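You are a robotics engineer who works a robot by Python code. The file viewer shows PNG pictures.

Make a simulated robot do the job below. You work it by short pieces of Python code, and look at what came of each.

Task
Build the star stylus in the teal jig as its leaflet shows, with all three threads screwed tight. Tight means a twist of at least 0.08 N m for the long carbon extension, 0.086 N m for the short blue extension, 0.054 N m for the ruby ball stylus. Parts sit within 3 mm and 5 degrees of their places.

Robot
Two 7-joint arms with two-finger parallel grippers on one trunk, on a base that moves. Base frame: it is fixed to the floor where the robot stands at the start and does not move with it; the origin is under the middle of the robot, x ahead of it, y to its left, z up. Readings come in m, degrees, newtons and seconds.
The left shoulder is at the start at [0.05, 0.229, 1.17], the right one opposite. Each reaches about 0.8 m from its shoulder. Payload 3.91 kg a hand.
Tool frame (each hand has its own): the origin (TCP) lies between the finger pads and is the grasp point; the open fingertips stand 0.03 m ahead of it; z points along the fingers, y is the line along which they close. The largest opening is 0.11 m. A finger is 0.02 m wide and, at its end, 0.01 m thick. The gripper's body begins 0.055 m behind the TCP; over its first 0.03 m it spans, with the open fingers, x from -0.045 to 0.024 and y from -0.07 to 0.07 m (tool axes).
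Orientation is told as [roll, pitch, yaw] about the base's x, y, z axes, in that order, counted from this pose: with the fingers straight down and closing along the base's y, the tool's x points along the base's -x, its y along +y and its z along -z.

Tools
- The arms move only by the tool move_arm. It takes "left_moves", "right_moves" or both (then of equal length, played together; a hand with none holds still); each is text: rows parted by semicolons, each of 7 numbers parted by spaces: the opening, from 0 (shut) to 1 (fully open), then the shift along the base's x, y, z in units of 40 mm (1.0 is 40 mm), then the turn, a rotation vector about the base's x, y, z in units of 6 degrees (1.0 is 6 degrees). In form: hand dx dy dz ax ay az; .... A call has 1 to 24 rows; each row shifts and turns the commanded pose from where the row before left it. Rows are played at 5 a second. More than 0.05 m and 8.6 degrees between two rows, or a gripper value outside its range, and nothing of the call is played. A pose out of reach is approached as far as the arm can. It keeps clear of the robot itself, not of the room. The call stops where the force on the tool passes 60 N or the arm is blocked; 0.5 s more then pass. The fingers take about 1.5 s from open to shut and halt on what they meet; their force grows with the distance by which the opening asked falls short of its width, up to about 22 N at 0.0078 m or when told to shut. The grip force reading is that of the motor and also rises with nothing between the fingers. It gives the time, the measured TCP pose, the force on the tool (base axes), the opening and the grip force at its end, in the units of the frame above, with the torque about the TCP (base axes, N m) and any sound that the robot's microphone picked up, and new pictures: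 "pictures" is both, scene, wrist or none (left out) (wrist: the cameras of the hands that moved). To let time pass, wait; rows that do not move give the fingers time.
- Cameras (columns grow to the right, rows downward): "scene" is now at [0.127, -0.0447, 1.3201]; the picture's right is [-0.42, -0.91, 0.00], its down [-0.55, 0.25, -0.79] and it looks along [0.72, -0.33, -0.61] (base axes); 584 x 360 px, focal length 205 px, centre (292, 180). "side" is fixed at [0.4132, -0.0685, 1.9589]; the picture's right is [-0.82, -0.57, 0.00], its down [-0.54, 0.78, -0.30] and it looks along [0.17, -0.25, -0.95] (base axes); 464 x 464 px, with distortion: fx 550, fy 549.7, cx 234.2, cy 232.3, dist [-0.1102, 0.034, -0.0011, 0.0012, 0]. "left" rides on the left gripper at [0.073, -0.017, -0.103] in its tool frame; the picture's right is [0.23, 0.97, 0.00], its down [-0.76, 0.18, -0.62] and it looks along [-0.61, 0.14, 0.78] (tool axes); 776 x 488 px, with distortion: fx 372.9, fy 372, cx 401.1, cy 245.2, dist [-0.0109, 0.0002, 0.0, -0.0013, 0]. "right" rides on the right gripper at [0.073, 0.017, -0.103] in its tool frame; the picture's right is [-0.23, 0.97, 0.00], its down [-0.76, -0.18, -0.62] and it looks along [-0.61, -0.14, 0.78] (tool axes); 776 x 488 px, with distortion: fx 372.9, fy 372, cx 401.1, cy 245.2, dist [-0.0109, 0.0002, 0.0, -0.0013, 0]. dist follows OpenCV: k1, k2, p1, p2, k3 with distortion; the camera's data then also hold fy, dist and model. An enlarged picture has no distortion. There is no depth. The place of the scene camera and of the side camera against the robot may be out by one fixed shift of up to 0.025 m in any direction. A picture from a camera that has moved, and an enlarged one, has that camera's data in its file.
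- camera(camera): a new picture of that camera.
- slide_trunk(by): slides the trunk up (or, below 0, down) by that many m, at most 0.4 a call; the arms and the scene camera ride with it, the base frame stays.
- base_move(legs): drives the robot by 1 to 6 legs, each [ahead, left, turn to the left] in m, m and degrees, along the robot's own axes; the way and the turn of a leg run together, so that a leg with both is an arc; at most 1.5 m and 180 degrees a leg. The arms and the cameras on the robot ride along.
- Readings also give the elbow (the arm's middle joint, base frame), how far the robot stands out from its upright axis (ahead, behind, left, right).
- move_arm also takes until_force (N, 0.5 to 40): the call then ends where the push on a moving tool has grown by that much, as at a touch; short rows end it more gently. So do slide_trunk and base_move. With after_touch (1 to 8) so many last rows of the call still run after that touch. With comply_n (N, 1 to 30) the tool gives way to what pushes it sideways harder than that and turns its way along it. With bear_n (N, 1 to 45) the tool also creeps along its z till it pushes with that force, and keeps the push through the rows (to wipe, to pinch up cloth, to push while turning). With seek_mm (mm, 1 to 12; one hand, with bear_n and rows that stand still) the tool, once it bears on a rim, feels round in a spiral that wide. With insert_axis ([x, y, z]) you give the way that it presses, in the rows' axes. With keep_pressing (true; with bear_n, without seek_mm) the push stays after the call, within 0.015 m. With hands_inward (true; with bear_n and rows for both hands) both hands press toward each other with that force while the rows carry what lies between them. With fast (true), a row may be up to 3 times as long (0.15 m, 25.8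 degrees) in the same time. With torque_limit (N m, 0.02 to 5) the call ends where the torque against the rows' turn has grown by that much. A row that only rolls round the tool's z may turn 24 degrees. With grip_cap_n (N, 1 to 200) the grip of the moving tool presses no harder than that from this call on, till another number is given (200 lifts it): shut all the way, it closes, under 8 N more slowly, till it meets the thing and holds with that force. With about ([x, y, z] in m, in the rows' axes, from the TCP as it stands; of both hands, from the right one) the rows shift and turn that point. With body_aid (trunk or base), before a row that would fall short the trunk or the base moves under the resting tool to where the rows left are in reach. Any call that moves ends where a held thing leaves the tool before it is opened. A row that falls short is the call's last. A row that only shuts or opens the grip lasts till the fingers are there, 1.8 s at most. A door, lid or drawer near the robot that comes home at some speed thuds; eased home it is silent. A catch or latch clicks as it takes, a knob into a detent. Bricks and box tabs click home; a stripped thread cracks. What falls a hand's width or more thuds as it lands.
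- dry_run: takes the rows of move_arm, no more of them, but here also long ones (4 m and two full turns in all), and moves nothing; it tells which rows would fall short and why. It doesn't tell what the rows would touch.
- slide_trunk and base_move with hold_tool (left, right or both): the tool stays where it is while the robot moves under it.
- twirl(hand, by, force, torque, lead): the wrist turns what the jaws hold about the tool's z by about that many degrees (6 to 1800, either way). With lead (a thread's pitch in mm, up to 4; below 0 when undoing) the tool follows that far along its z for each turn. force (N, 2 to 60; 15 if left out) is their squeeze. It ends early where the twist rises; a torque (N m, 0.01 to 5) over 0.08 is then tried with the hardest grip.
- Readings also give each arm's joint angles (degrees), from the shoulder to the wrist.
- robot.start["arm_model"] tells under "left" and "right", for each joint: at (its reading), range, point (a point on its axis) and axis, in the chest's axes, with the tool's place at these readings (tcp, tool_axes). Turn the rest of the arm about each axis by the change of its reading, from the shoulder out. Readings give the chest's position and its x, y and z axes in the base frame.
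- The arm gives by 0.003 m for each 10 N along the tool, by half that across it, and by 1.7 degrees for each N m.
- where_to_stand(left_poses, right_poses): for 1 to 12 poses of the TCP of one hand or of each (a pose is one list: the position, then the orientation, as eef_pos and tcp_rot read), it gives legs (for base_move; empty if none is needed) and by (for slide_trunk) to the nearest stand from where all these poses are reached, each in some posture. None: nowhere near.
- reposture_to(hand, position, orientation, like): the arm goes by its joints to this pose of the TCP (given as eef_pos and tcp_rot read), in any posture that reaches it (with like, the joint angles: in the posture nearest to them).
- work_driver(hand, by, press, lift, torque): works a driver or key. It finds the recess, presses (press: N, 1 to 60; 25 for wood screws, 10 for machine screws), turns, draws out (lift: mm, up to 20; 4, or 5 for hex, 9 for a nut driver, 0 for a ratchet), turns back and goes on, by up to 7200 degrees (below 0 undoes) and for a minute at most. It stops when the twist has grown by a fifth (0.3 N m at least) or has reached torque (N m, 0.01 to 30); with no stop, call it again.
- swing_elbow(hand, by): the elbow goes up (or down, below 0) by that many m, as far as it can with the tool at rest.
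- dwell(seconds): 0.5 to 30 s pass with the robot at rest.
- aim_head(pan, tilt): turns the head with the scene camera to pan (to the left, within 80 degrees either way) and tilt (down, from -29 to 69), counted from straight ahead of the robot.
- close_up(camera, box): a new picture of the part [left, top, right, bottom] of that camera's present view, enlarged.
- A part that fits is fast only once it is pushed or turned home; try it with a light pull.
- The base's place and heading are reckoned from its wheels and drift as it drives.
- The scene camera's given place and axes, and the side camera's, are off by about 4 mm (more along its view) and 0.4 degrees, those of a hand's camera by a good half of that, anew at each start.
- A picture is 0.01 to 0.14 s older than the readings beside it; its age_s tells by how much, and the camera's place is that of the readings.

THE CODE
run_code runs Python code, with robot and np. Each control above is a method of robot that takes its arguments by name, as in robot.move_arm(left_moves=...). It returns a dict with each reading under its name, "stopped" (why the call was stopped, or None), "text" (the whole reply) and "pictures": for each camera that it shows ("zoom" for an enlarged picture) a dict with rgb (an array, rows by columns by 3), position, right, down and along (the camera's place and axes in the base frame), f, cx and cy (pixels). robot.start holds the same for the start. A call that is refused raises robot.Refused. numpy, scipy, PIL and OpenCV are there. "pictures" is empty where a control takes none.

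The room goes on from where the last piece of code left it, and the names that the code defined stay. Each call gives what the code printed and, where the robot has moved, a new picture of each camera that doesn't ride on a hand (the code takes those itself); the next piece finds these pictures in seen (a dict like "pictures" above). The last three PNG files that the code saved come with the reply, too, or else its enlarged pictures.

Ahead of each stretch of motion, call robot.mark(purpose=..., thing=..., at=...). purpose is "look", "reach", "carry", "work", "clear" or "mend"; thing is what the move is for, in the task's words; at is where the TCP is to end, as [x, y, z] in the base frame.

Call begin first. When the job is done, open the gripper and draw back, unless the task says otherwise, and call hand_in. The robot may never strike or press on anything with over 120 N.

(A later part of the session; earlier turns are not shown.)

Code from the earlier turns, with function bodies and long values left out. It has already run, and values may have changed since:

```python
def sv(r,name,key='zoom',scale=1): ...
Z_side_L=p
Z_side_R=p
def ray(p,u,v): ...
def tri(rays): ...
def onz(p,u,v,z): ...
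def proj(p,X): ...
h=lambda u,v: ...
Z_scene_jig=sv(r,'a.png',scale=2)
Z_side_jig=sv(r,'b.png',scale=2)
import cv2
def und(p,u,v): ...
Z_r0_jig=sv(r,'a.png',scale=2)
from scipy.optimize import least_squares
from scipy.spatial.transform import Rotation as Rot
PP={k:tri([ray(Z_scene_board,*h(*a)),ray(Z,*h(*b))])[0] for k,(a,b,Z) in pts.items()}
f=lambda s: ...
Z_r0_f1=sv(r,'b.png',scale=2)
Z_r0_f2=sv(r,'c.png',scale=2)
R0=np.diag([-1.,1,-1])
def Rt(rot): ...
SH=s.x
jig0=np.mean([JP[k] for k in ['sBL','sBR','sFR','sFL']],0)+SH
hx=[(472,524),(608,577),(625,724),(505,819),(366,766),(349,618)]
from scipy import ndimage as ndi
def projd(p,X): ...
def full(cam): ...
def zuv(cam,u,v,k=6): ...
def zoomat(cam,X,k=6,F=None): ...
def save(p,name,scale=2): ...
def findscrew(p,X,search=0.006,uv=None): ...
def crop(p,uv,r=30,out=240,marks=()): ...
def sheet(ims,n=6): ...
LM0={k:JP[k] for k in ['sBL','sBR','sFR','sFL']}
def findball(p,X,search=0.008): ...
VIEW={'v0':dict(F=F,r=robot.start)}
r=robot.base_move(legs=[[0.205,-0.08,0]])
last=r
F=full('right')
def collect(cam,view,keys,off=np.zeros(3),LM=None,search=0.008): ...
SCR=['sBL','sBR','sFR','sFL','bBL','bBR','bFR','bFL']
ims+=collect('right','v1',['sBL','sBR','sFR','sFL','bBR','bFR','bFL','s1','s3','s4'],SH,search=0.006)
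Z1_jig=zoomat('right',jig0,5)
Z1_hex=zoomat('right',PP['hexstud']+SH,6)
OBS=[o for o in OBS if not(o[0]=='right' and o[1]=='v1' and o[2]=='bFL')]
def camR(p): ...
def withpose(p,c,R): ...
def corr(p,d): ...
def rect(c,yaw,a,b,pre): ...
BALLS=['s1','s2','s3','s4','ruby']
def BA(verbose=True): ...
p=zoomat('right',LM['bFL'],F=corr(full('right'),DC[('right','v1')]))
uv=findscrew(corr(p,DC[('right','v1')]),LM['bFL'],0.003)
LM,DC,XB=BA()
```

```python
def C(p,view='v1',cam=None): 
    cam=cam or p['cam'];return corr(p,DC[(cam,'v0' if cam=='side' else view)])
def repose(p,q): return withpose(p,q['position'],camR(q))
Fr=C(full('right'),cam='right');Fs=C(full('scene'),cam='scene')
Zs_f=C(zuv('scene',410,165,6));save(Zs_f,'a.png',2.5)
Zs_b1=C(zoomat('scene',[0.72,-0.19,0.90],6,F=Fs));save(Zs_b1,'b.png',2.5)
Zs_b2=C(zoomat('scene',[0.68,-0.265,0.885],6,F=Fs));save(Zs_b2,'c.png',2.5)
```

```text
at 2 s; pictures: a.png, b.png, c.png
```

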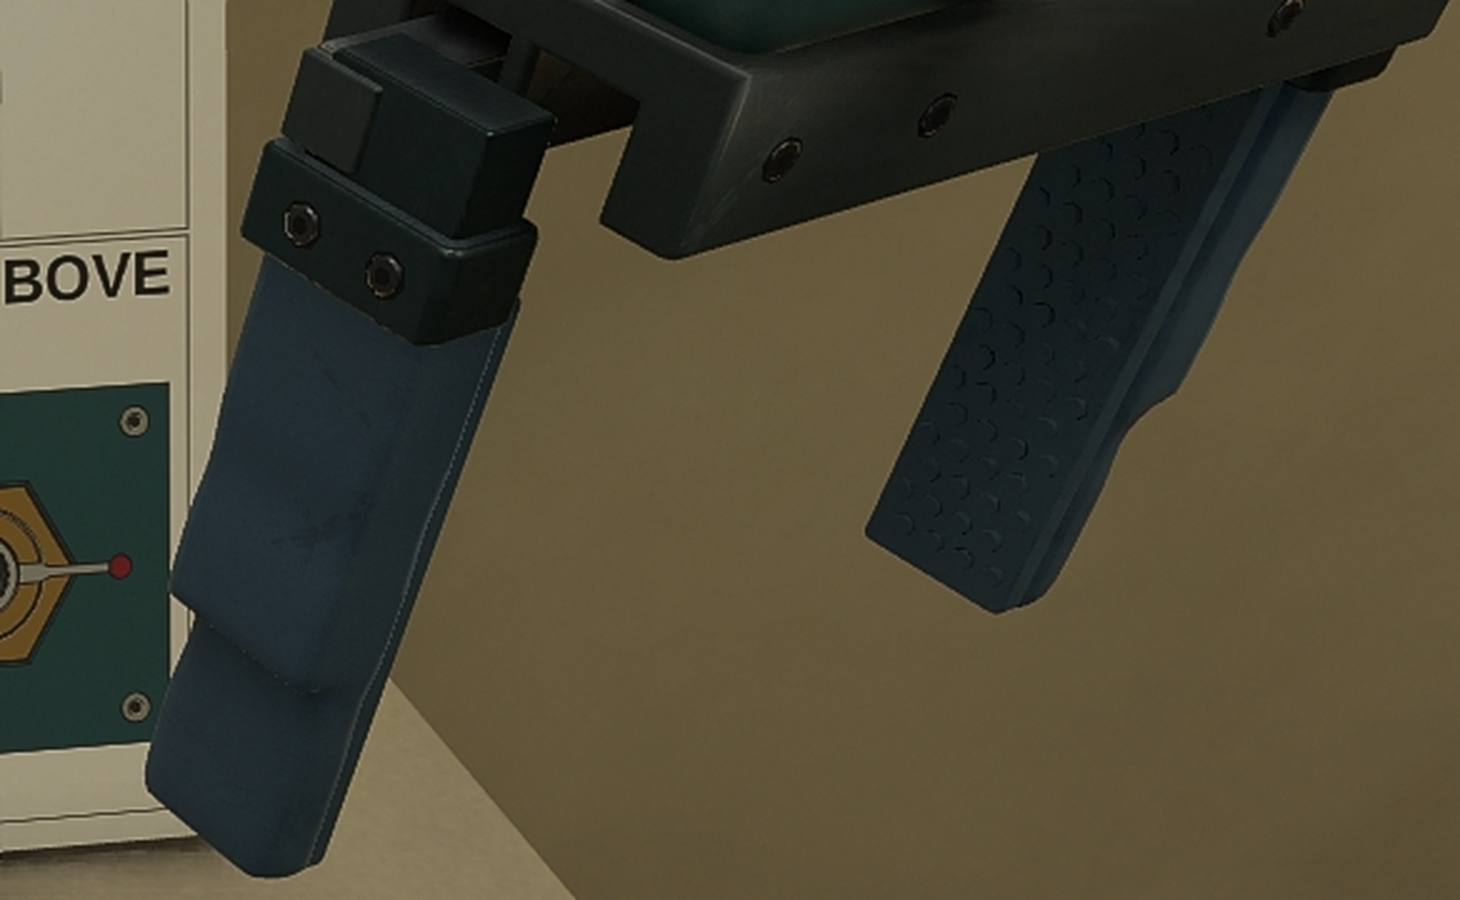

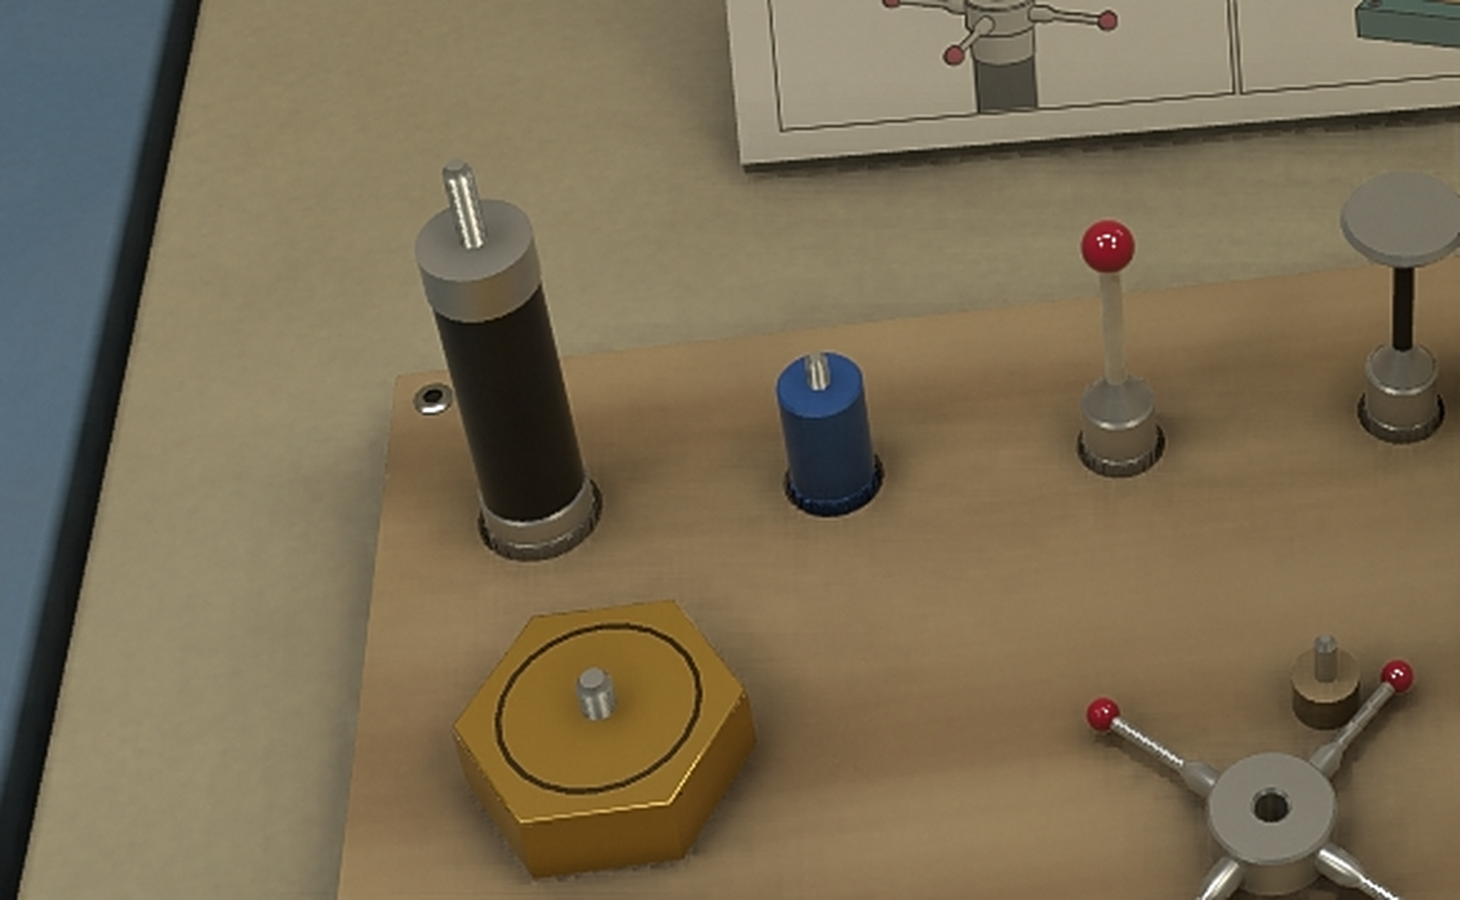

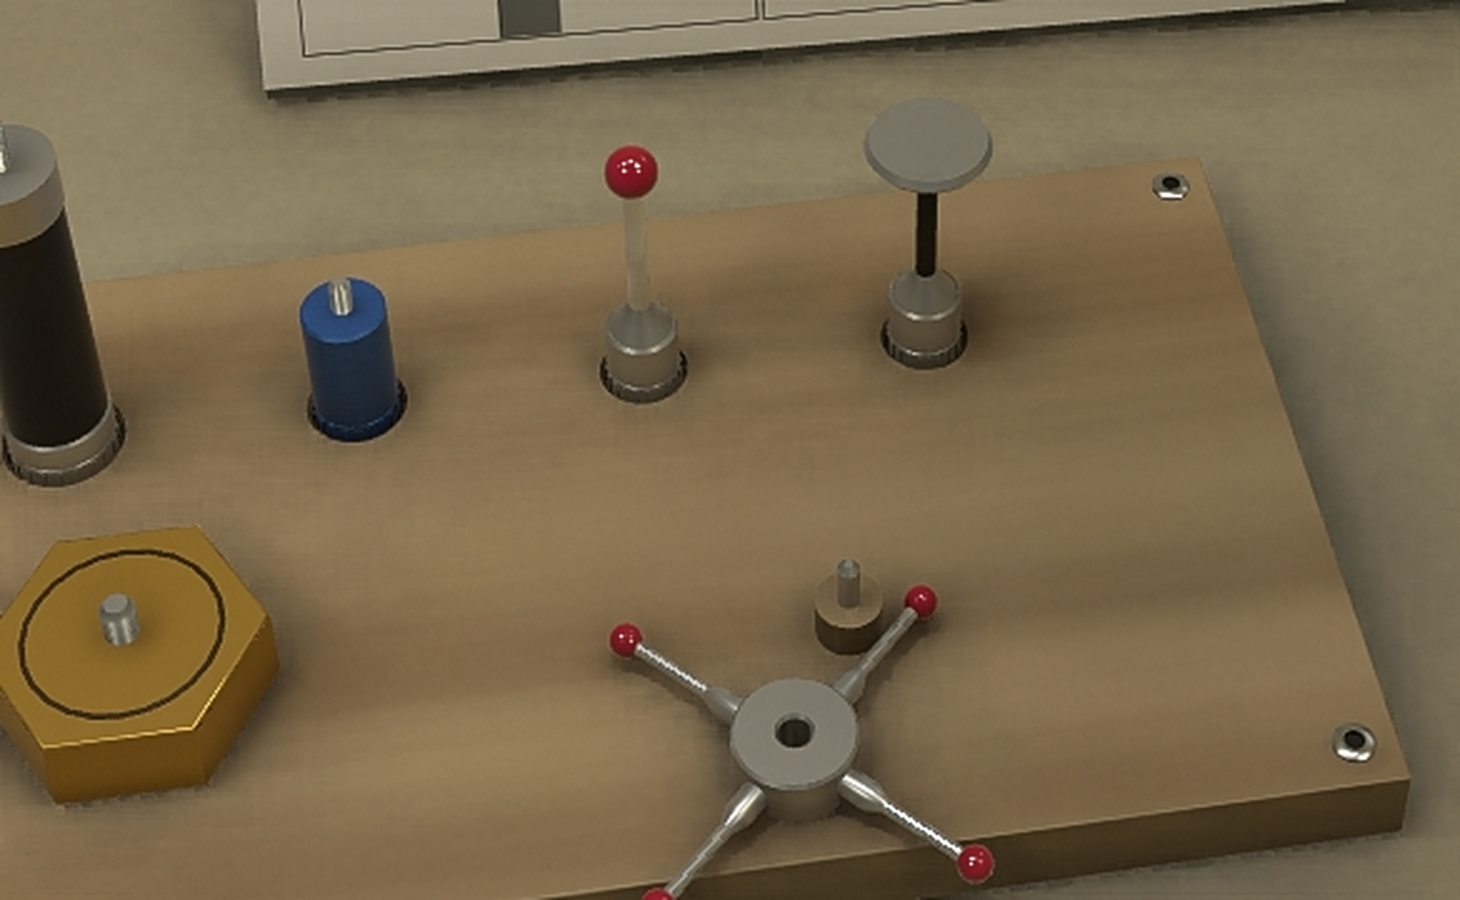

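```python
g=lambda u,v,k=2.5:((u+.5)/k-.5,(v+.5)/k-.5)
ZL=C(Z_side_L,cam='side');ZR=C(Z_side_R,cam='side');ZH=C(Z1_hex);ZJ=C(Z1_jig)
W={}
def T_(name,*o):
    x,e=tri([ray(p,*uv) for p,uv in o]);W[name]=x;print(name,x,np.round(np.array(e)*1000,2))
T_('hexstud',(Zs_b1,g(593,679)),(ZL,h(480,660)),(ZH,h(891,555)))
T_('hexFR',(Zs_b1,g(670,804)),(ZL,h(625,724)),(ZH,h(828,267)))
T_('hexFRb',(Zs_b1,g(683,859)),(ZL,h(639,742)),(ZH,h(707,188)))
T_('hexFL',(Zs_b1,g(519,823)),(ZL,h(505,819)),(ZH,h(1121,277)))
T_('hexFLb',(Zs_b1,g(533,879)),(ZL,h(517,838)),(ZH,h(990,200)))
T_('carbstud',(Zs_b1,g(456,166)),(ZL,h(110,345)))
T_('carbtop',(Zs_b1,g(474,240)),(ZL,h(133,372)))
T_('carbhole',(Zs_b1,g(540,515)),(ZL,h(220,476)))
T_('bluestud',(Zs_b1,g(816,357)),(ZL,h(454,223)))
T_('bluetop',(Zs_b1,g(820,384)),(ZL,h(462,234)))
T_('bluehole',(Zs_b1,g(834,479)),(ZL,h(486,274)))
T_('rubyshoulder',(Zs_b1,g(1118,402)),(ZR,h(160,375)))
T_('rubyhole',(Zs_b1,g(1121,444)),(ZR,h(168,394)))
T_('startop',(Zs_b2,g(794,731)),(ZR,h(530,691)))
ZSJ=C(Z_side_jig,cam='side');ZCJ=C(Z_scene_jig,'v0','scene')
T_('pocketfloor',(ZJ,h(640,685)),(ZSJ,h(437,333)),(ZCJ,h(590,260)),(C(Z_r0_jig,'v0','right'),h(663,722)))
T_('jigFL',(ZJ,h(1274,130)),(ZSJ,h(415,792)),(ZCJ,h(393,479)),(C(Z_r0_jig,'v0','right'),h(1282,334)))
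T_('jigFLb',(ZJ,h(1265,57)),(ZSJ,h(407,827)),(ZCJ,h(379,564)),(C(Z_r0_jig,'v0','right'),h(1287,191)))
JC=XB[:3].copy();JYAW=np.degrees(XB[3])
for uv in [(618,317),(888,329),(1012,546),(879,737),(627,725),(494,523)]:
    X=onz(ZJ,*h(*uv),W['jigFL'][2]);print('pocket outer',np.linalg.norm((X-JC)[:2])*np.sqrt(3))
for uv in [(640,685),(876,695)]:
    X=onz(ZJ,*h(*uv),W['pocketfloor'][2]);print('pocket inner',np.linalg.norm((X-JC)[:2])*np.sqrt(3))
HX=np.array([onz(ZL,*h(*q),W['hexFR'][2]) for q in hx]);c=HX.mean(0);print(c,np.linalg.norm(HX-c,axis=1)*np.sqrt(3),np.degrees(np.arctan2(*(HX-c)[:,1::-1].T))%60)
f2=repose(Z_r0_f2,Fr);f1=repose(Z_r0_f1,Fr)
T_('padA',(f2,h(988,68)),(Zs_f,g(995,617)))
T_('padB',(f2,h(1101,284)),(Zs_f,g(863,535)))
print('rel cam',W['padA']-Fr['position'],W['padB']-Fr['position'])
T_('b1',(Fr,und(Fr,*h(1364,632))),(Zs_f,g(782,160)))
T_('b2',(Fr,und(Fr,*h(1077,673))),(Zs_f,g(937,116)))
T_('b3',(Fr,und(Fr,*h(482,757))),(Zs_f,g(1286,16)))
print(Fr['position'],last['right_eef_pos'])
```

```text
hexstud [ 0.6885 -0.1555  0.8925] [0.18 0.04 0.15]
hexFR [ 0.6649 -0.1614  0.8842] [0.07 0.05 0.09]
hexFRb [ 0.6645 -0.1615  0.8689] [0.04 0.02 0.03]
hexFL [ 0.6713 -0.1378  0.8844] [0.18 0.08 0.11]
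hexFLb [ 0.6714 -0.1375  0.8686] [0.12 0.09 0.07]
carbstud [ 0.7488 -0.1569  0.9591] [0.2 0.2]
carbtop [ 0.7489 -0.1569  0.9412] [0.12 0.12]
carbhole [ 0.7492 -0.157   0.8679] [0.15 0.15]
bluestud [ 0.7341 -0.2099  0.902 ] [0.16 0.16]
bluetop [ 0.734  -0.2099  0.8949] [0.04 0.04]
bluehole [ 0.7342 -0.21    0.868 ] [0.1 0.1]
rubyshoulder [ 0.7194 -0.263   0.8799] [0.05 0.05]
rubyhole [ 0.719  -0.2629  0.8683] [0.03 0.03]
startop [ 0.6265 -0.2538  0.8781] [0.09 0.09]
pocketfloor [ 0.6342 -0.5115  0.8662] [0.09 0.14 0.33 0.26]
jigFL [ 0.5871 -0.4333  0.8727] [0.23 0.13 0.18 0.08]
jigFLb [ 0.5873 -0.4334  0.8531] [0.14 0.08 0.25 0.16]
pocket outer 0.046061087341038885
pocket outer 0.046316418325891166
pocket outer 0.046139597400804706
pocket outer 0.045894901339281556
pocket outer 0.04560608020036068
pocket outer 0.04574372850525446
pocket inner 0.04300560804514061
pocket inner 0.04325601100097575
[ 0.6885 -0.1555  0.8842] [0.0427 0.0425 0.0422 0.0426 0.0425 0.0426] [13.6866 14.4038 13.9825 14.357  14.5737 14.2573]
padA [ 0.5169 -0.4944  1.0899] [0.11 0.11]
padB [ 0.5363 -0.4943  1.0902] [0.2 0.2]
rel cam [ 0.0638 -0.0711 -0.131 ] [ 0.0832 -0.071  -0.1308]
b1 [ 0.5031 -0.3927  1.1846] [0.11 0.11]
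b2 [ 0.5031 -0.4134  1.1846] [0.12 0.12]
b3 [ 0.5032 -0.4635  1.1847] [0.15 0.15]
[ 0.4531 -0.4234  1.221 ] [0.5257, -0.4387, 1.1181]
at 2 s; pictures: none, as the robot has not moved
```

```python
from scipy.interpolate import PchipInterpolator
Rv1=Rt([0.05,0.25,0.07]);Tv1=np.array([0.5267,-0.4385,1.1200])
R_tc=Rv1.T@camR(Fr);t_tc=Rv1.T@(Fr['position']-Tv1);print(t_tc)
F0=corr(VIEW['v0']['F'],DC[('right','v0')])
def eul(R): return Rot.from_matrix(R@R0).as_euler('xyz',degrees=True)
def toolfromcam(F):
    R=camR(F)@R_tc.T;return F['position']-R@t_tc,R
print('v0 tool',toolfromcam(F0)[0],eul(toolfromcam(F0)[1]))
cur=dict(p=Tv1.copy(),R=Rv1.copy(),g=1.0)
def fmt(rows): return '; '.join(' '.join('%.4f'%v for v in r) for r in rows)
def plan(way,rot=None,grip=None,vmax=0.04,rmax=7.0,n=None,smooth=True,rspan=(0,1),gspan=(0,1)):
    P=np.array([cur['p']]+[np.array(w,float) for w in way])
    if smooth:
        for _ in range(4):
            if len(P)>2:
                Q=[P[0]]
                for i in range(1,len(P)-1): Q+=[.25*P[i-1]+.75*P[i],.75*P[i]+.25*P[i+1]]
                P=np.array(Q+[P[-1]])
    s=np.r_[0,np.cumsum(np.linalg.norm(np.diff(P,axis=0),axis=1)+1e-9)]
    Rg=cur['R'] if rot is None else (Rt(rot) if np.ndim(rot)==1 else rot)
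    rv=Rot.from_matrix(Rg@cur['R'].T).as_rotvec(degrees=True)
    g1=cur['g'] if grip is None else grip
    n=n or int(min(24,max(2,np.ceil(1.35*s[-1]/vmax),np.ceil(1.35*np.linalg.norm(rv)/rmax/(rspan[1]-rspan[0])))))
    t=(np.arange(n)+.5)/n;v=np.minimum(1,np.minimum(t,1-t)/0.25);a=np.r_[0,np.cumsum(v)/v.sum()]
    X=np.stack([np.interp(a*s[-1],s,P[:,i]) for i in range(3)],1)
    ar=np.clip((a-rspan[0])/(rspan[1]-rspan[0]),0,1);ag=np.clip((a-gspan[0])/(gspan[1]-gspan[0]),0,1)
    rows=[np.r_[cur['g']+(g1-cur['g'])*ag[i+1],(X[i+1]-X[i])/0.04,rv*(ar[i+1]-ar[i])/6] for i in range(n)]
    return rows,dict(p=X[-1],R=Rg,g=g1),X
def rep(r):
    global last;last=r
    print('t',r['time_s'],'stop',r['stopped'],'pos',r['right_eef_pos'],r['right_tcp_rot'],'F',r['right_force'],'M',r['right_torque'],'w',r['right_grip_width'],r['right_gripper_force'],'q',r['right_joint angles'],'chest',r['chest position'])
    for l in r['text'].split('\n'):
        if not l.startswith(('left_','right_','time_s','trunk t','robot x','stands','chest','head')): print('  >',l)
def go(way,rot=None,grip=None,kw={},**k):
    rows,new,X=plan(way,rot,grip,**k)
    r=robot.move_arm(right_moves=fmt(rows),**kw);cur.update(new);rep(r);return r
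HEX=np.array([0.6885,-0.1555,0.8843])
way=[[0.665,-0.19,1.03],[HEX[0],HEX[1],0.975],[HEX[0],HEX[1],0.935]]
rows,new,X=plan(way,[0,0,14.2],0.58);print(X)
print(robot.dry_run(right_moves=fmt(rows))['text'])
```

```text
[ 0.074   0.0153 -0.1006]
v0 tool [ 0.3202 -0.3589  1.1208] [-0.0044 -0.0649  0.0225]
[[ 0.5267 -0.4385  1.12  ]
 [ 0.5292 -0.434   1.1184]
 [ 0.5368 -0.4204  1.1134]
 [ 0.5493 -0.3978  1.1053]
 [ 0.567  -0.3662  1.0938]
 [ 0.5846 -0.3345  1.0822]
 [ 0.6022 -0.303   1.0705]
 [ 0.6197 -0.2715  1.0584]
 [ 0.6372 -0.2404  1.0455]
 [ 0.6545 -0.2099  1.0308]
 [ 0.6713 -0.1814  1.0122]
 [ 0.684  -0.1621  0.9825]
 [ 0.6883 -0.1558  0.9567]
 [ 0.6885 -0.1555  0.9404]
 [ 0.6885 -0.1555  0.935 ]]
right hand would fall short: row 10, 11, 12, 13 (row 10: joint 1, 2 at its end (1 is at the shoulder); short by 0.033 m and 1.0 degrees; another posture of the arm reaches the last pose; with body_aid the robot looks for a place from which the rows are in reach)
at 2 s; pictures: scene, side
```

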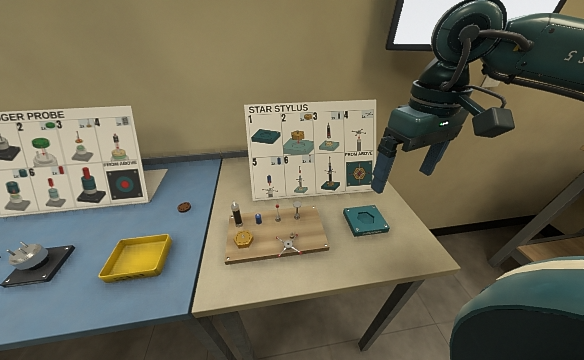

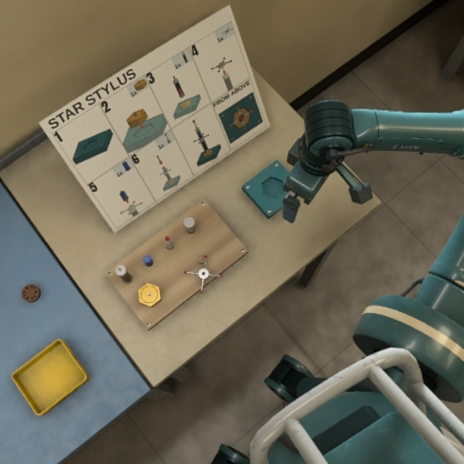

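```python
AM=robot.start['arm_model']
def fk(q,side='right',chest=None):
    m=AM[side];R=np.eye(3);t=np.zeros(3);P=[]
    for i in range(7):
        a=np.array(m['axis'][i]);a/=np.linalg.norm(a);p=np.array(m['point'][i]);P.append(R@p+t)
        Ri=Rot.from_rotvec(a*np.radians(q[i]-m['at'][i])).as_matrix();t=R@(p-Ri@p)+t;R=R@Ri
    c=np.array(last['chest position'] if chest is None else chest)
    return R@np.array(m['tcp'])+t+c,R@np.array(m['tool_axes']).T,np.array(P)+c
def ik(p,R,q0,side='right',w=0.002,chest=None):
    rg=np.array(AM[side]['range']);q0=np.clip(q0,rg[:,0]+1,rg[:,1]-1)
    def f(q):
        x,Rq,_=fk(q,side,chest);return np.r_[(x-p)*100,Rot.from_matrix(Rq@R.T).as_rotvec()*20,w*(q-q0)]
    s=least_squares(f,q0,bounds=(rg[:,0],rg[:,1]));return s.x,np.linalg.norm(s.fun[:3])*10
qc=np.array(last['right_joint angles']);print(fk(qc)[0])
rng=np.random.default_rng(0);rg=np.array(AM['right']['range'])
sol=[]
for i in range(40):
    q,e=ik(np.array([0.67,-0.18,1.02]),Rt([0,0,14.2]),rng.uniform(rg[:,0],rg[:,1]),w=0.0005)
    if e<0.5: sol.append(np.r_[q,fk(q)[2][3]])
for s_ in sorted(sol,key=lambda s:s[-1]): print(np.round(s_[:7]),s_[7:])
```

```text
[ 0.5243 -0.4407  1.1189]
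[  72.   24.  -58.   96.   74. -115.   50.] [ 0.5344 -0.4191  1.088 ]
[  72.   24.  -58.   96.   74. -115.   50.] [ 0.5344 -0.4191  1.088 ]
[  72.   24.  -58.   96.   74. -115.   50.] [ 0.5345 -0.4191  1.088 ]
[  72.   24.  -58.   96.   74. -115.   50.] [ 0.5345 -0.4191  1.088 ]
[  72.   24.  -58.   96.   74. -115.   50.] [ 0.5345 -0.4191  1.088 ]
[  72.   24.  -58.   96.   74. -115.   50.] [ 0.5345 -0.4191  1.088 ]
[  72.   24.  -58.   96. -106.  115. -130.] [ 0.5345 -0.4192  1.0881]
[  86.   29.  -77.   96.  -93.  101. -127.] [ 0.5357 -0.4429  1.1526]
[  89.   29.  -82.   96.  -90.   98. -127.] [ 0.535  -0.4454  1.1681]
[ 92.  30. -86.  96.  92. -95.  53.] [ 0.5341 -0.4468  1.1815]
[100.  30. -96.  96.  99. -88.  52.] [ 0.5304 -0.4463  1.2184]
[ 106.   29. -104.   96.  -77.   83. -129.] [ 0.527  -0.4425  1.2425]
[ 109.   28. -108.   96.  -74.   80. -130.] [ 0.5244 -0.4389  1.2571]
at 2 s; pictures: none, as the robot has not moved
```

```python
qa,e=ik(np.array([0.675,-0.175,1.01]),Rt([0,0,14.2]),np.array([97,30,-92,96,-84,90,-128.]));print(qa,e)
for a in np.linspace(0,1,11):
    x,R,P=fk(qc+(qa-qc)*a);print(round(a,1),x,eul(R).round(0),P[3])
for p,y in [([.6885,-.1555,.9065],14),([.749,-.157,.93],0),([.749,-.157,1.0],0),([.617,-.4935,.905],14),([.617,-.4935,.95],0),([.617,-.4935,1.0],29),([.617,-.4935,1.05],0),([.617,-.4935,1.13],0),([.6265,-.2538,.9],-16)]:
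    q,e=ik(np.array(p),Rt([0,0,y]),qa);print(p,y,q.round(0),round(e,2),fk(q)[2][3])
```

```text
[  96.1818   28.6497  -92.7571   94.9312  -84.5826   89.7446 -128.0561] 0.00021614360197414053
0.0 [ 0.5243 -0.4407  1.1189] [ 0.  0. -0.] [ 0.2827 -0.6093  1.25  ]
0.1 [ 0.5313 -0.4555  1.0978] [ 8.  0. -7.] [ 0.2722 -0.6179  1.2101]
0.2 [ 0.5438 -0.4548  1.0725] [ 15.   1. -10.] [ 0.2761 -0.6203  1.1693]
0.3 [ 0.5618 -0.4382  1.0477] [ 21.   3. -11.] [ 0.2939 -0.6162  1.1322]
0.4 [ 0.5836 -0.4071  1.0273] [ 26.   5. -10.] [ 0.3237 -0.6059  1.1032]
0.5 [ 0.6058 -0.3648  1.0136] [28.  7. -6.] [ 0.3622 -0.5896  1.0859]
0.6 [ 0.625  -0.3163  1.0065] [28.  7. -2.] [ 0.4053 -0.5678  1.0823]
0.7 [ 0.6397 -0.2675  1.0041] [26.  7.  3.] [ 0.4483 -0.5413  1.0933]
0.8 [ 0.6505 -0.2244  1.0041] [20.  5.  8.] [ 0.4868 -0.5108  1.1181]
0.9 [ 0.6608 -0.1924  1.0055] [11.  3. 11.] [ 0.5169 -0.4772  1.1545]
1.0 [ 0.675 -0.175  1.01 ] [ 0. -0. 14.] [ 0.5354 -0.4413  1.1995]
[0.6885, -0.1555, 0.9065] 14 [  86.   23.  -98.   88.  -93.   80. -129.] 0.0 [ 0.5469 -0.4155  1.1491]
[0.749, -0.157, 0.93] 0 [  88.   18.  -97.   71.  -89.   83. -126.] 0.0 [ 0.5566 -0.385   1.158 ]
[0.749, -0.157, 1.0] 0 [  95.   18.  -94.   72.  -85.   89. -126.] 0.0 [ 0.5555 -0.3871  1.1925]
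[0.617, -0.4935, 0.905] 14 [  88.   76. -101.  103.  -93.   77. -167.] 0.01 [ 0.347  -0.607   1.1627]
[0.617, -0.4935, 0.95] 0 [  92.   78.  -98.  104.  -91.   84. -153.] 0.0 [ 0.341  -0.6089  1.1703]
[0.617, -0.4935, 1.0] 29 [ 105.   77. -104.  109.  -90.   91. -172.] 13.55 [ 0.3426 -0.6079  1.1889]
[0.617, -0.4935, 1.05] 0 [ 101.   77.  -90.  103.  -85.  100. -153.] 0.0 [ 0.3438 -0.6076  1.1874]
[0.617, -0.4935, 1.13] 0 [ 109.   73.  -85.   98.  -81.  112. -153.] 0.0 [ 0.3597 -0.6006  1.2071]
[0.6265, -0.2538, 0.9] -16 [ 85.  45. -99. 110. -97.  79. -98.] 0.0 [ 0.4884 -0.5145  1.1483]
at 2 s; pictures: none, as the robot has not moved
```

```python
qa,e=ik(np.array([0.682,-0.160,1.005]),Rt([0,0,14.2]),qa)
robot.mark(purpose='reach',thing='hex base of the star stylus',at=[0.688,-0.156,0.906])
r=robot.reposture_to(hand='right',position=[0.682,-0.160,1.005],orientation=[0,0,14.2],like=[float(v) for v in qa]);rep(r)
cur.update(p=np.array([0.682,-0.160,1.005]),R=Rt([0,0,14.2]))
F=full('right');save(F,'a.png',2)
```

```text
t 5.5 stop None pos [0.6822, -0.1605, 1.0058] [-0.1, 0.0, 14.2] F [-0.6, 0.2, -0.2] M [0.01, 0.03, 0.0] w 0.1101 0.0 q [95.5, 25.8, -92.4, 91.5, -85.1, 89.9, -128.4] chest [0.203, -0.0802, 1.1685]
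at 6 s; pictures: scene, side, a.png
```

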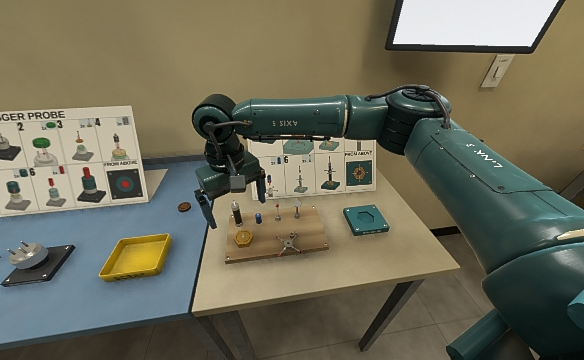

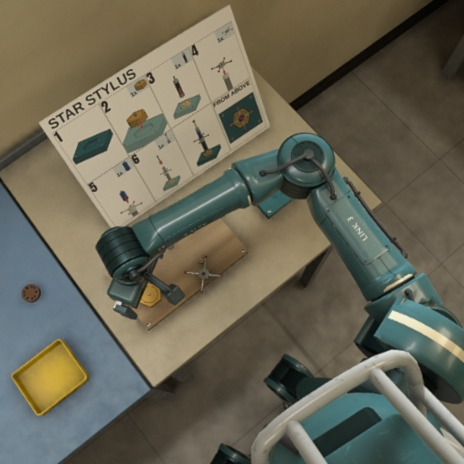

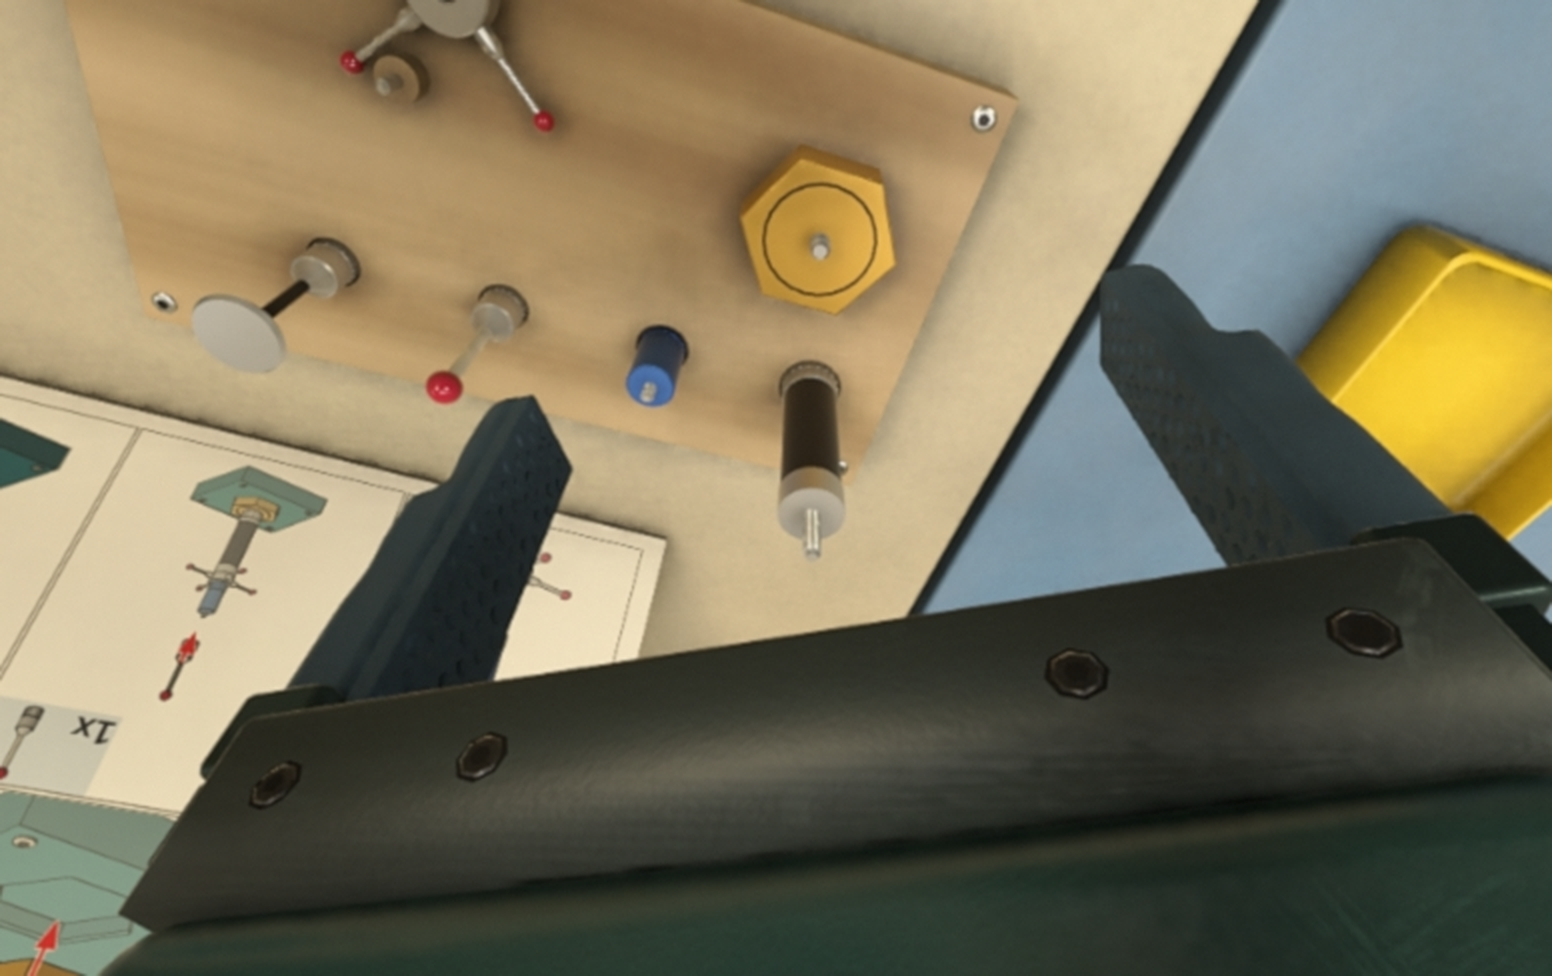

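```python
LOG=[]
def locate(keys,cam='right',search=0.004,extra=(),show='a.png',d0=None,sr=0.12):
    F=full(cam);d0=(np.zeros(6) if cam=='right' else DC[(cam,'v1' if cam=='scene' else 'v0')]) if d0 is None else d0
    Fp=corr(F,d0);ob=[];ims=[]
    for k in keys:
        X=LM[k];p=zoomat(cam,X,F=Fp);pp=corr(p,d0)
        try: uv=findball(pp,X,search) if k in BALLS else findscrew(pp,X,search)
        except Exception as ex: print('miss',k);continue
        s=p['f']/((X-pp['position'])@pp['along']);ims.append(crop(p,uv,0.007*s,120));ob.append((X,p,uv,k,s))
    for X,p,uv in extra: ob.append((X,repose(p,F),np.array(uv),'x',p['f']/((X-F['position'])@F['along'])))
    def f(d): return np.concatenate([(proj(corr(p,d),X)-uv)/(0.00008*s) for X,p,uv,k,s in ob]+[(d[:3]-d0[:3])/0.002,(d[3:]-d0[3:])/np.radians(sr)])
    sol=least_squares(f,d0,x_scale=0.001);sol=least_squares(f,sol.x,x_scale=0.001,loss='cauchy',f_scale=3);d=sol.x
    print(cam,'corr',(d[:3]*1000).round(2),np.degrees(d[3:]).round(2),'res mm',{k:round(float(np.linalg.norm(proj(corr(p,d),X)-uv)/s*1000),2) for X,p,uv,k,s in ob})
    if show and ims: save(sheet(ims,8),show,1)
    Fc=corr(F,d);Fc['cam']=cam;Fc['ob']=ob
    if cam=='right':
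        x,R=toolfromcam(Fc);print('tool',x,eul(R).round(2),'| planned',cur['p'],eul(cur['R']).round(2),'| read',last['right_eef_pos'],last['right_tcp_rot']);Fc['tool']=(x,R);LOG.append((x,R,dict(cur),last['right_eef_pos'],last['right_tcp_rot']))
    return Fc
def sync(Fc): cur['p'],cur['R']=Fc['tool'][0].copy(),Fc['tool'][1].copy()
def Z(Fc,X,k=6): return repose(zoomat(Fc['cam'],X,k,F=Fc),Fc)
F2=locate(['bFL','bBR','s1','s2','ruby'])
Z2a=Z(F2,[0.745,-0.175,0.915],3.5);save(Z2a,'b.png')
Z2b=Z(F2,[0.722,-0.245,0.895],4);save(Z2b,'c.png')
```

```text
right corr [ 0.65 -0.5  -0.65] [ 0.01  0.06 -0.03] res mm {'bFL': 0.02, 'bBR': 0.02, 's1': 0.13, 's2': 0.12, 'ruby': 0.08}
tool [ 0.6829 -0.1585  1.0071] [-0.02  0.07 14.17] | planned [ 0.682 -0.16   1.005] [ 0.   0.  14.2] | read [0.6822, -0.1605, 1.0058] [-0.1, 0.0, 14.2]
at 6 s; pictures: a.png, b.png, c.png
```

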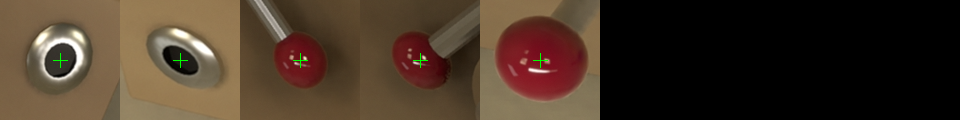

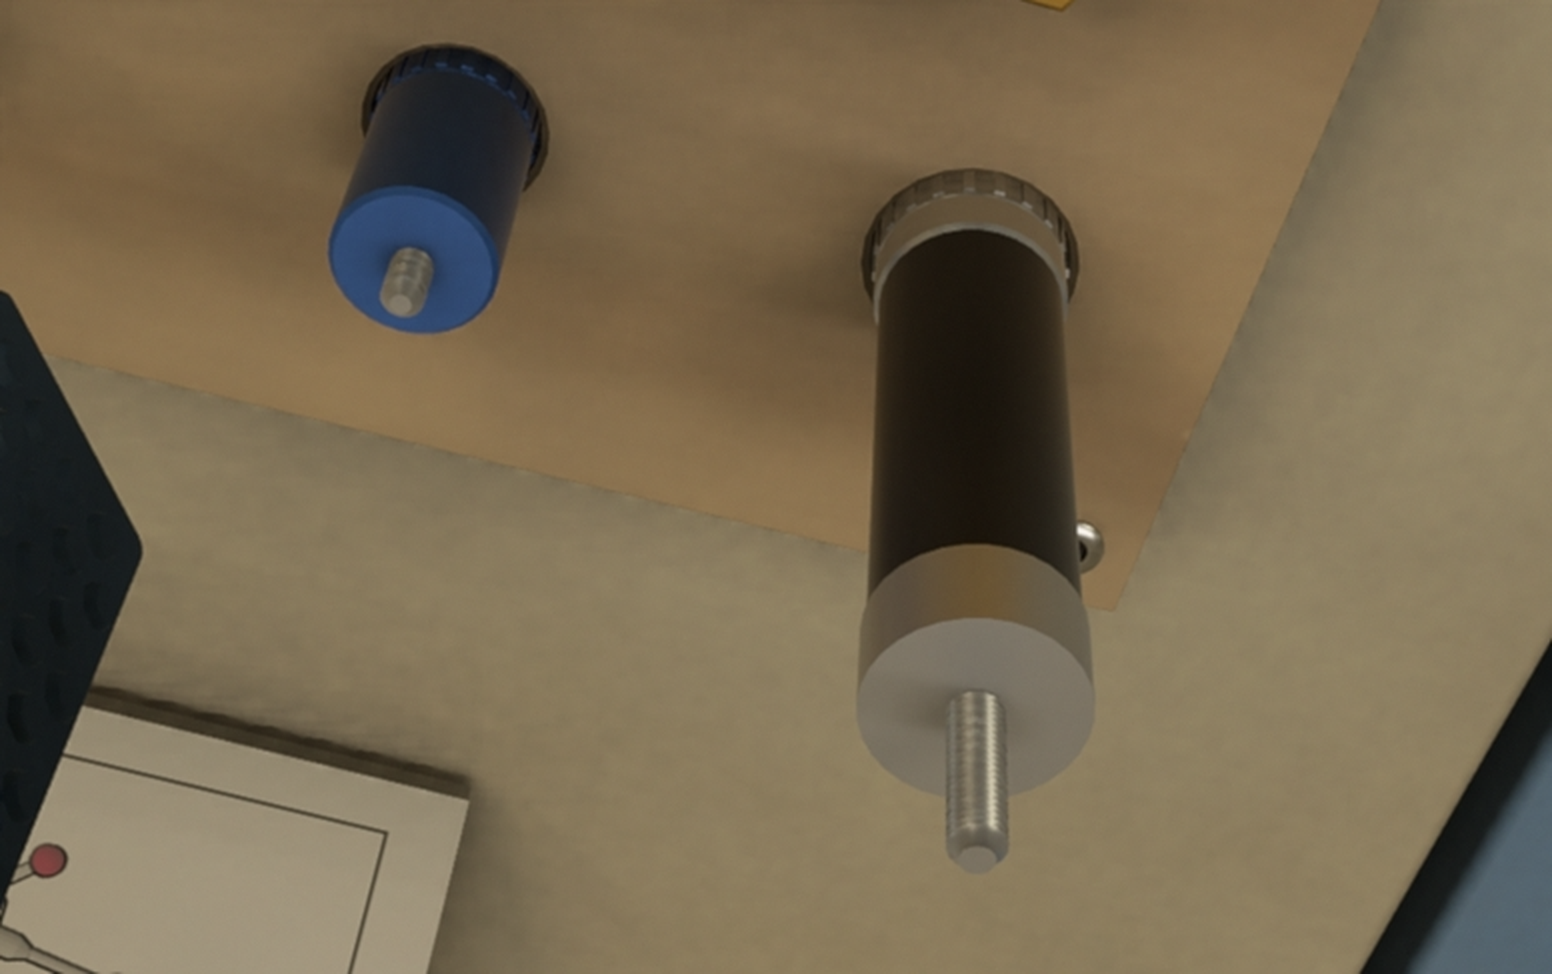

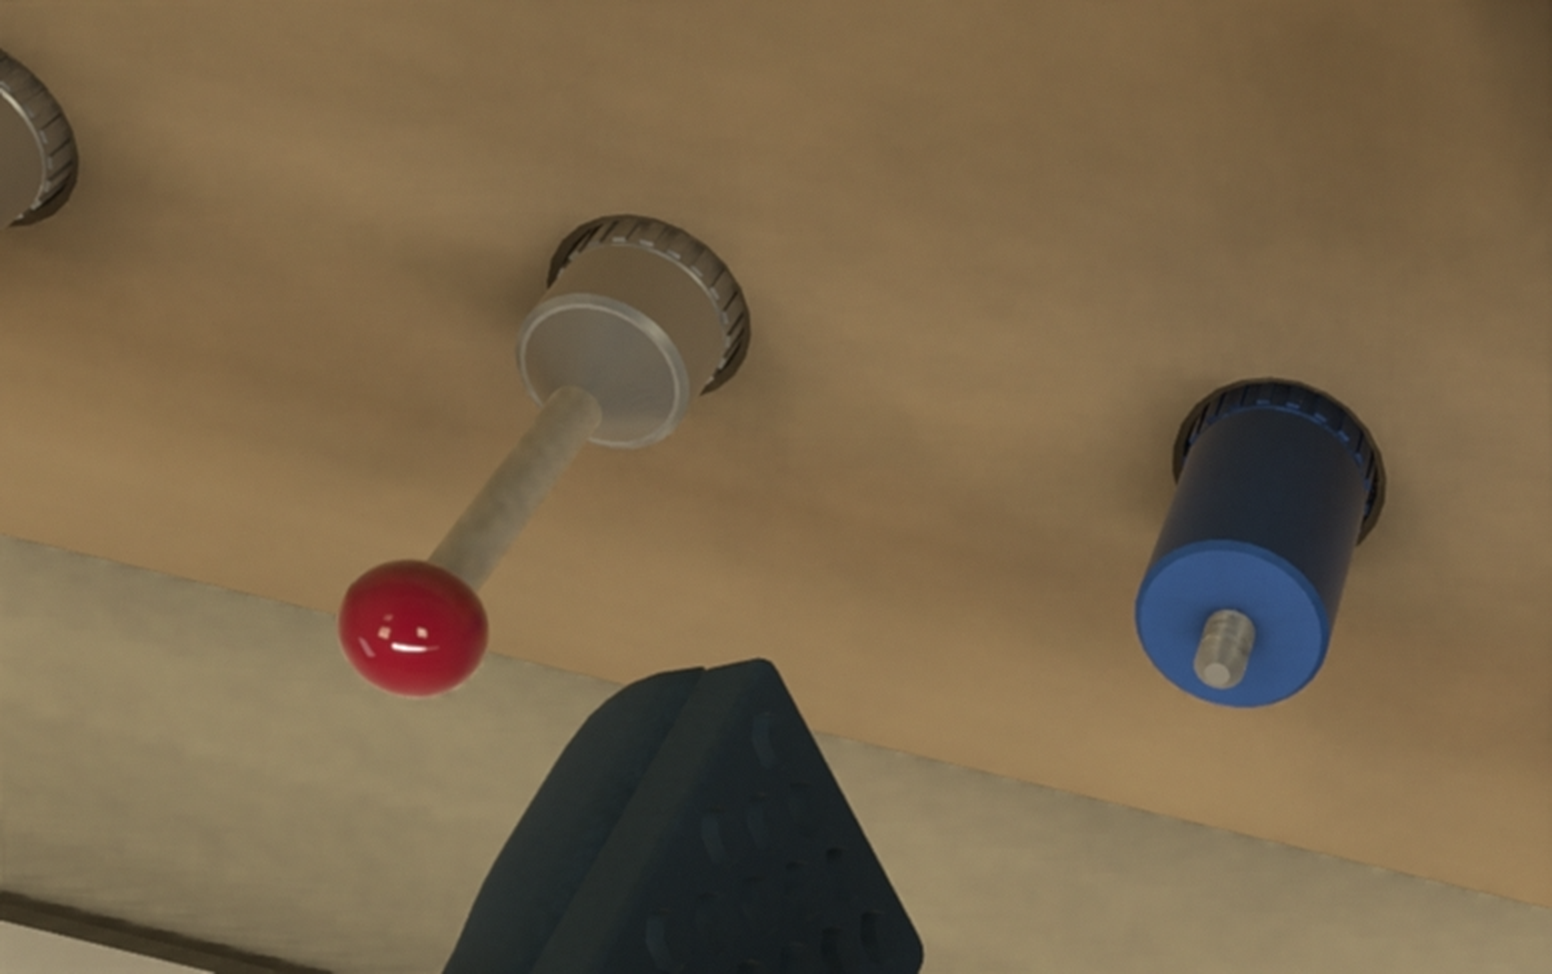

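```python
T_('carbstud',(Zs_b1,g(456,166)),(ZL,h(110,345)),(Z2a,h(977,859)))
T_('bluestud',(Zs_b1,g(816,357)),(ZL,h(454,223)),(Z2b,h(1217,675)))
def dia(p,X,px): return px/2*((X-p['position'])@p['along'])/p['f']
print('carb',dia(Z2a,W['carbtop'],238),'stud',dia(Z2a,W['carbstud'],63),'blue',dia(Z2b,W['bluetop'],194),'stud',dia(Z2b,W['bluestud'],50),'rubybody',dia(Z2b,W['rubyshoulder'],170),'ball',dia(Z2b,LM['ruby'],135))
Z2s=Z(F2,W['carbstud']-[0,0,.009],6)
zz=np.arange(0.9425,0.9565,0.00005);dd=(F2['position']-W['carbstud'])[:2];dd/=np.linalg.norm(dd)
for ang in (-0.5,-0.25,0.25,0.5):
    d2=np.array([[np.cos(ang),-np.sin(ang)],[np.sin(ang),np.cos(ang)]])@dd
    uv=proj(Z2s,np.c_[np.tile(W['carbstud'][:2]+d2*.0025,(len(zz),1)),zz]);I=ndi.map_coordinates(Z2s['rgb'].mean(2),uv[:,::-1].T,order=1);I-=ndi.gaussian_filter1d(I,20)
    per=np.arange(.5,2.6,.01);print(per[np.argmax([abs((I*np.exp(2j*np.pi*zz*1000/pp)).sum()) for pp in per])],end=' ')
sync(F2)
r=go([[HEX[0],HEX[1],0.96],[HEX[0],HEX[1],0.9062]],[0,0,14.2],0.54,n=7,gspan=(0,0.7))
F3=locate(['bFL','s1','ruby']);save(F3,'b.png',2)
```

```text
carbstud [ 0.7488 -0.1569  0.9592] [0.19 0.23 0.14]
bluestud [ 0.7341 -0.2099  0.9021] [0.18 0.18 0.13]
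carb 0.019969822424772934 stud 0.004942863832830541 blue 0.016060424383568406 stud 0.004045350902393283 rubybody 0.01419915760008114 ball 0.009724930561108652
0.8000000000000003 0.8000000000000003 2.0800000000000014 0.7900000000000003 t 7.3 stop None pos [0.6862, -0.1572, 0.9036] [-0.2, 0.1, 14.2] F [-0.5, 0.0, -0.1] M [0.01, -0.04, 0.01] w 0.06 0.0 q [85.8, 23.9, -97.5, 88.2, -93.5, 80.8, -129.2] chest [0.2029, -0.0803, 1.1685]
  > right joints allow a turn about the tool's z of: [300.0, -40.0]
right corr [ 1.95 -1.57  0.02] [0.32 0.15 0.02] res mm {'bFL': 0.08, 's1': 0.17, 'ruby': 0.14}
tool [ 0.6887 -0.1558  0.9061] [ 0.34  0.12 14.31] | planned [ 0.6885 -0.1555  0.9062] [ 0.   0.  14.2] | read [0.6862, -0.1572, 0.9036] [-0.2, 0.1, 14.2]
at 7 s; pictures: scene, side, a.png, b.png
```

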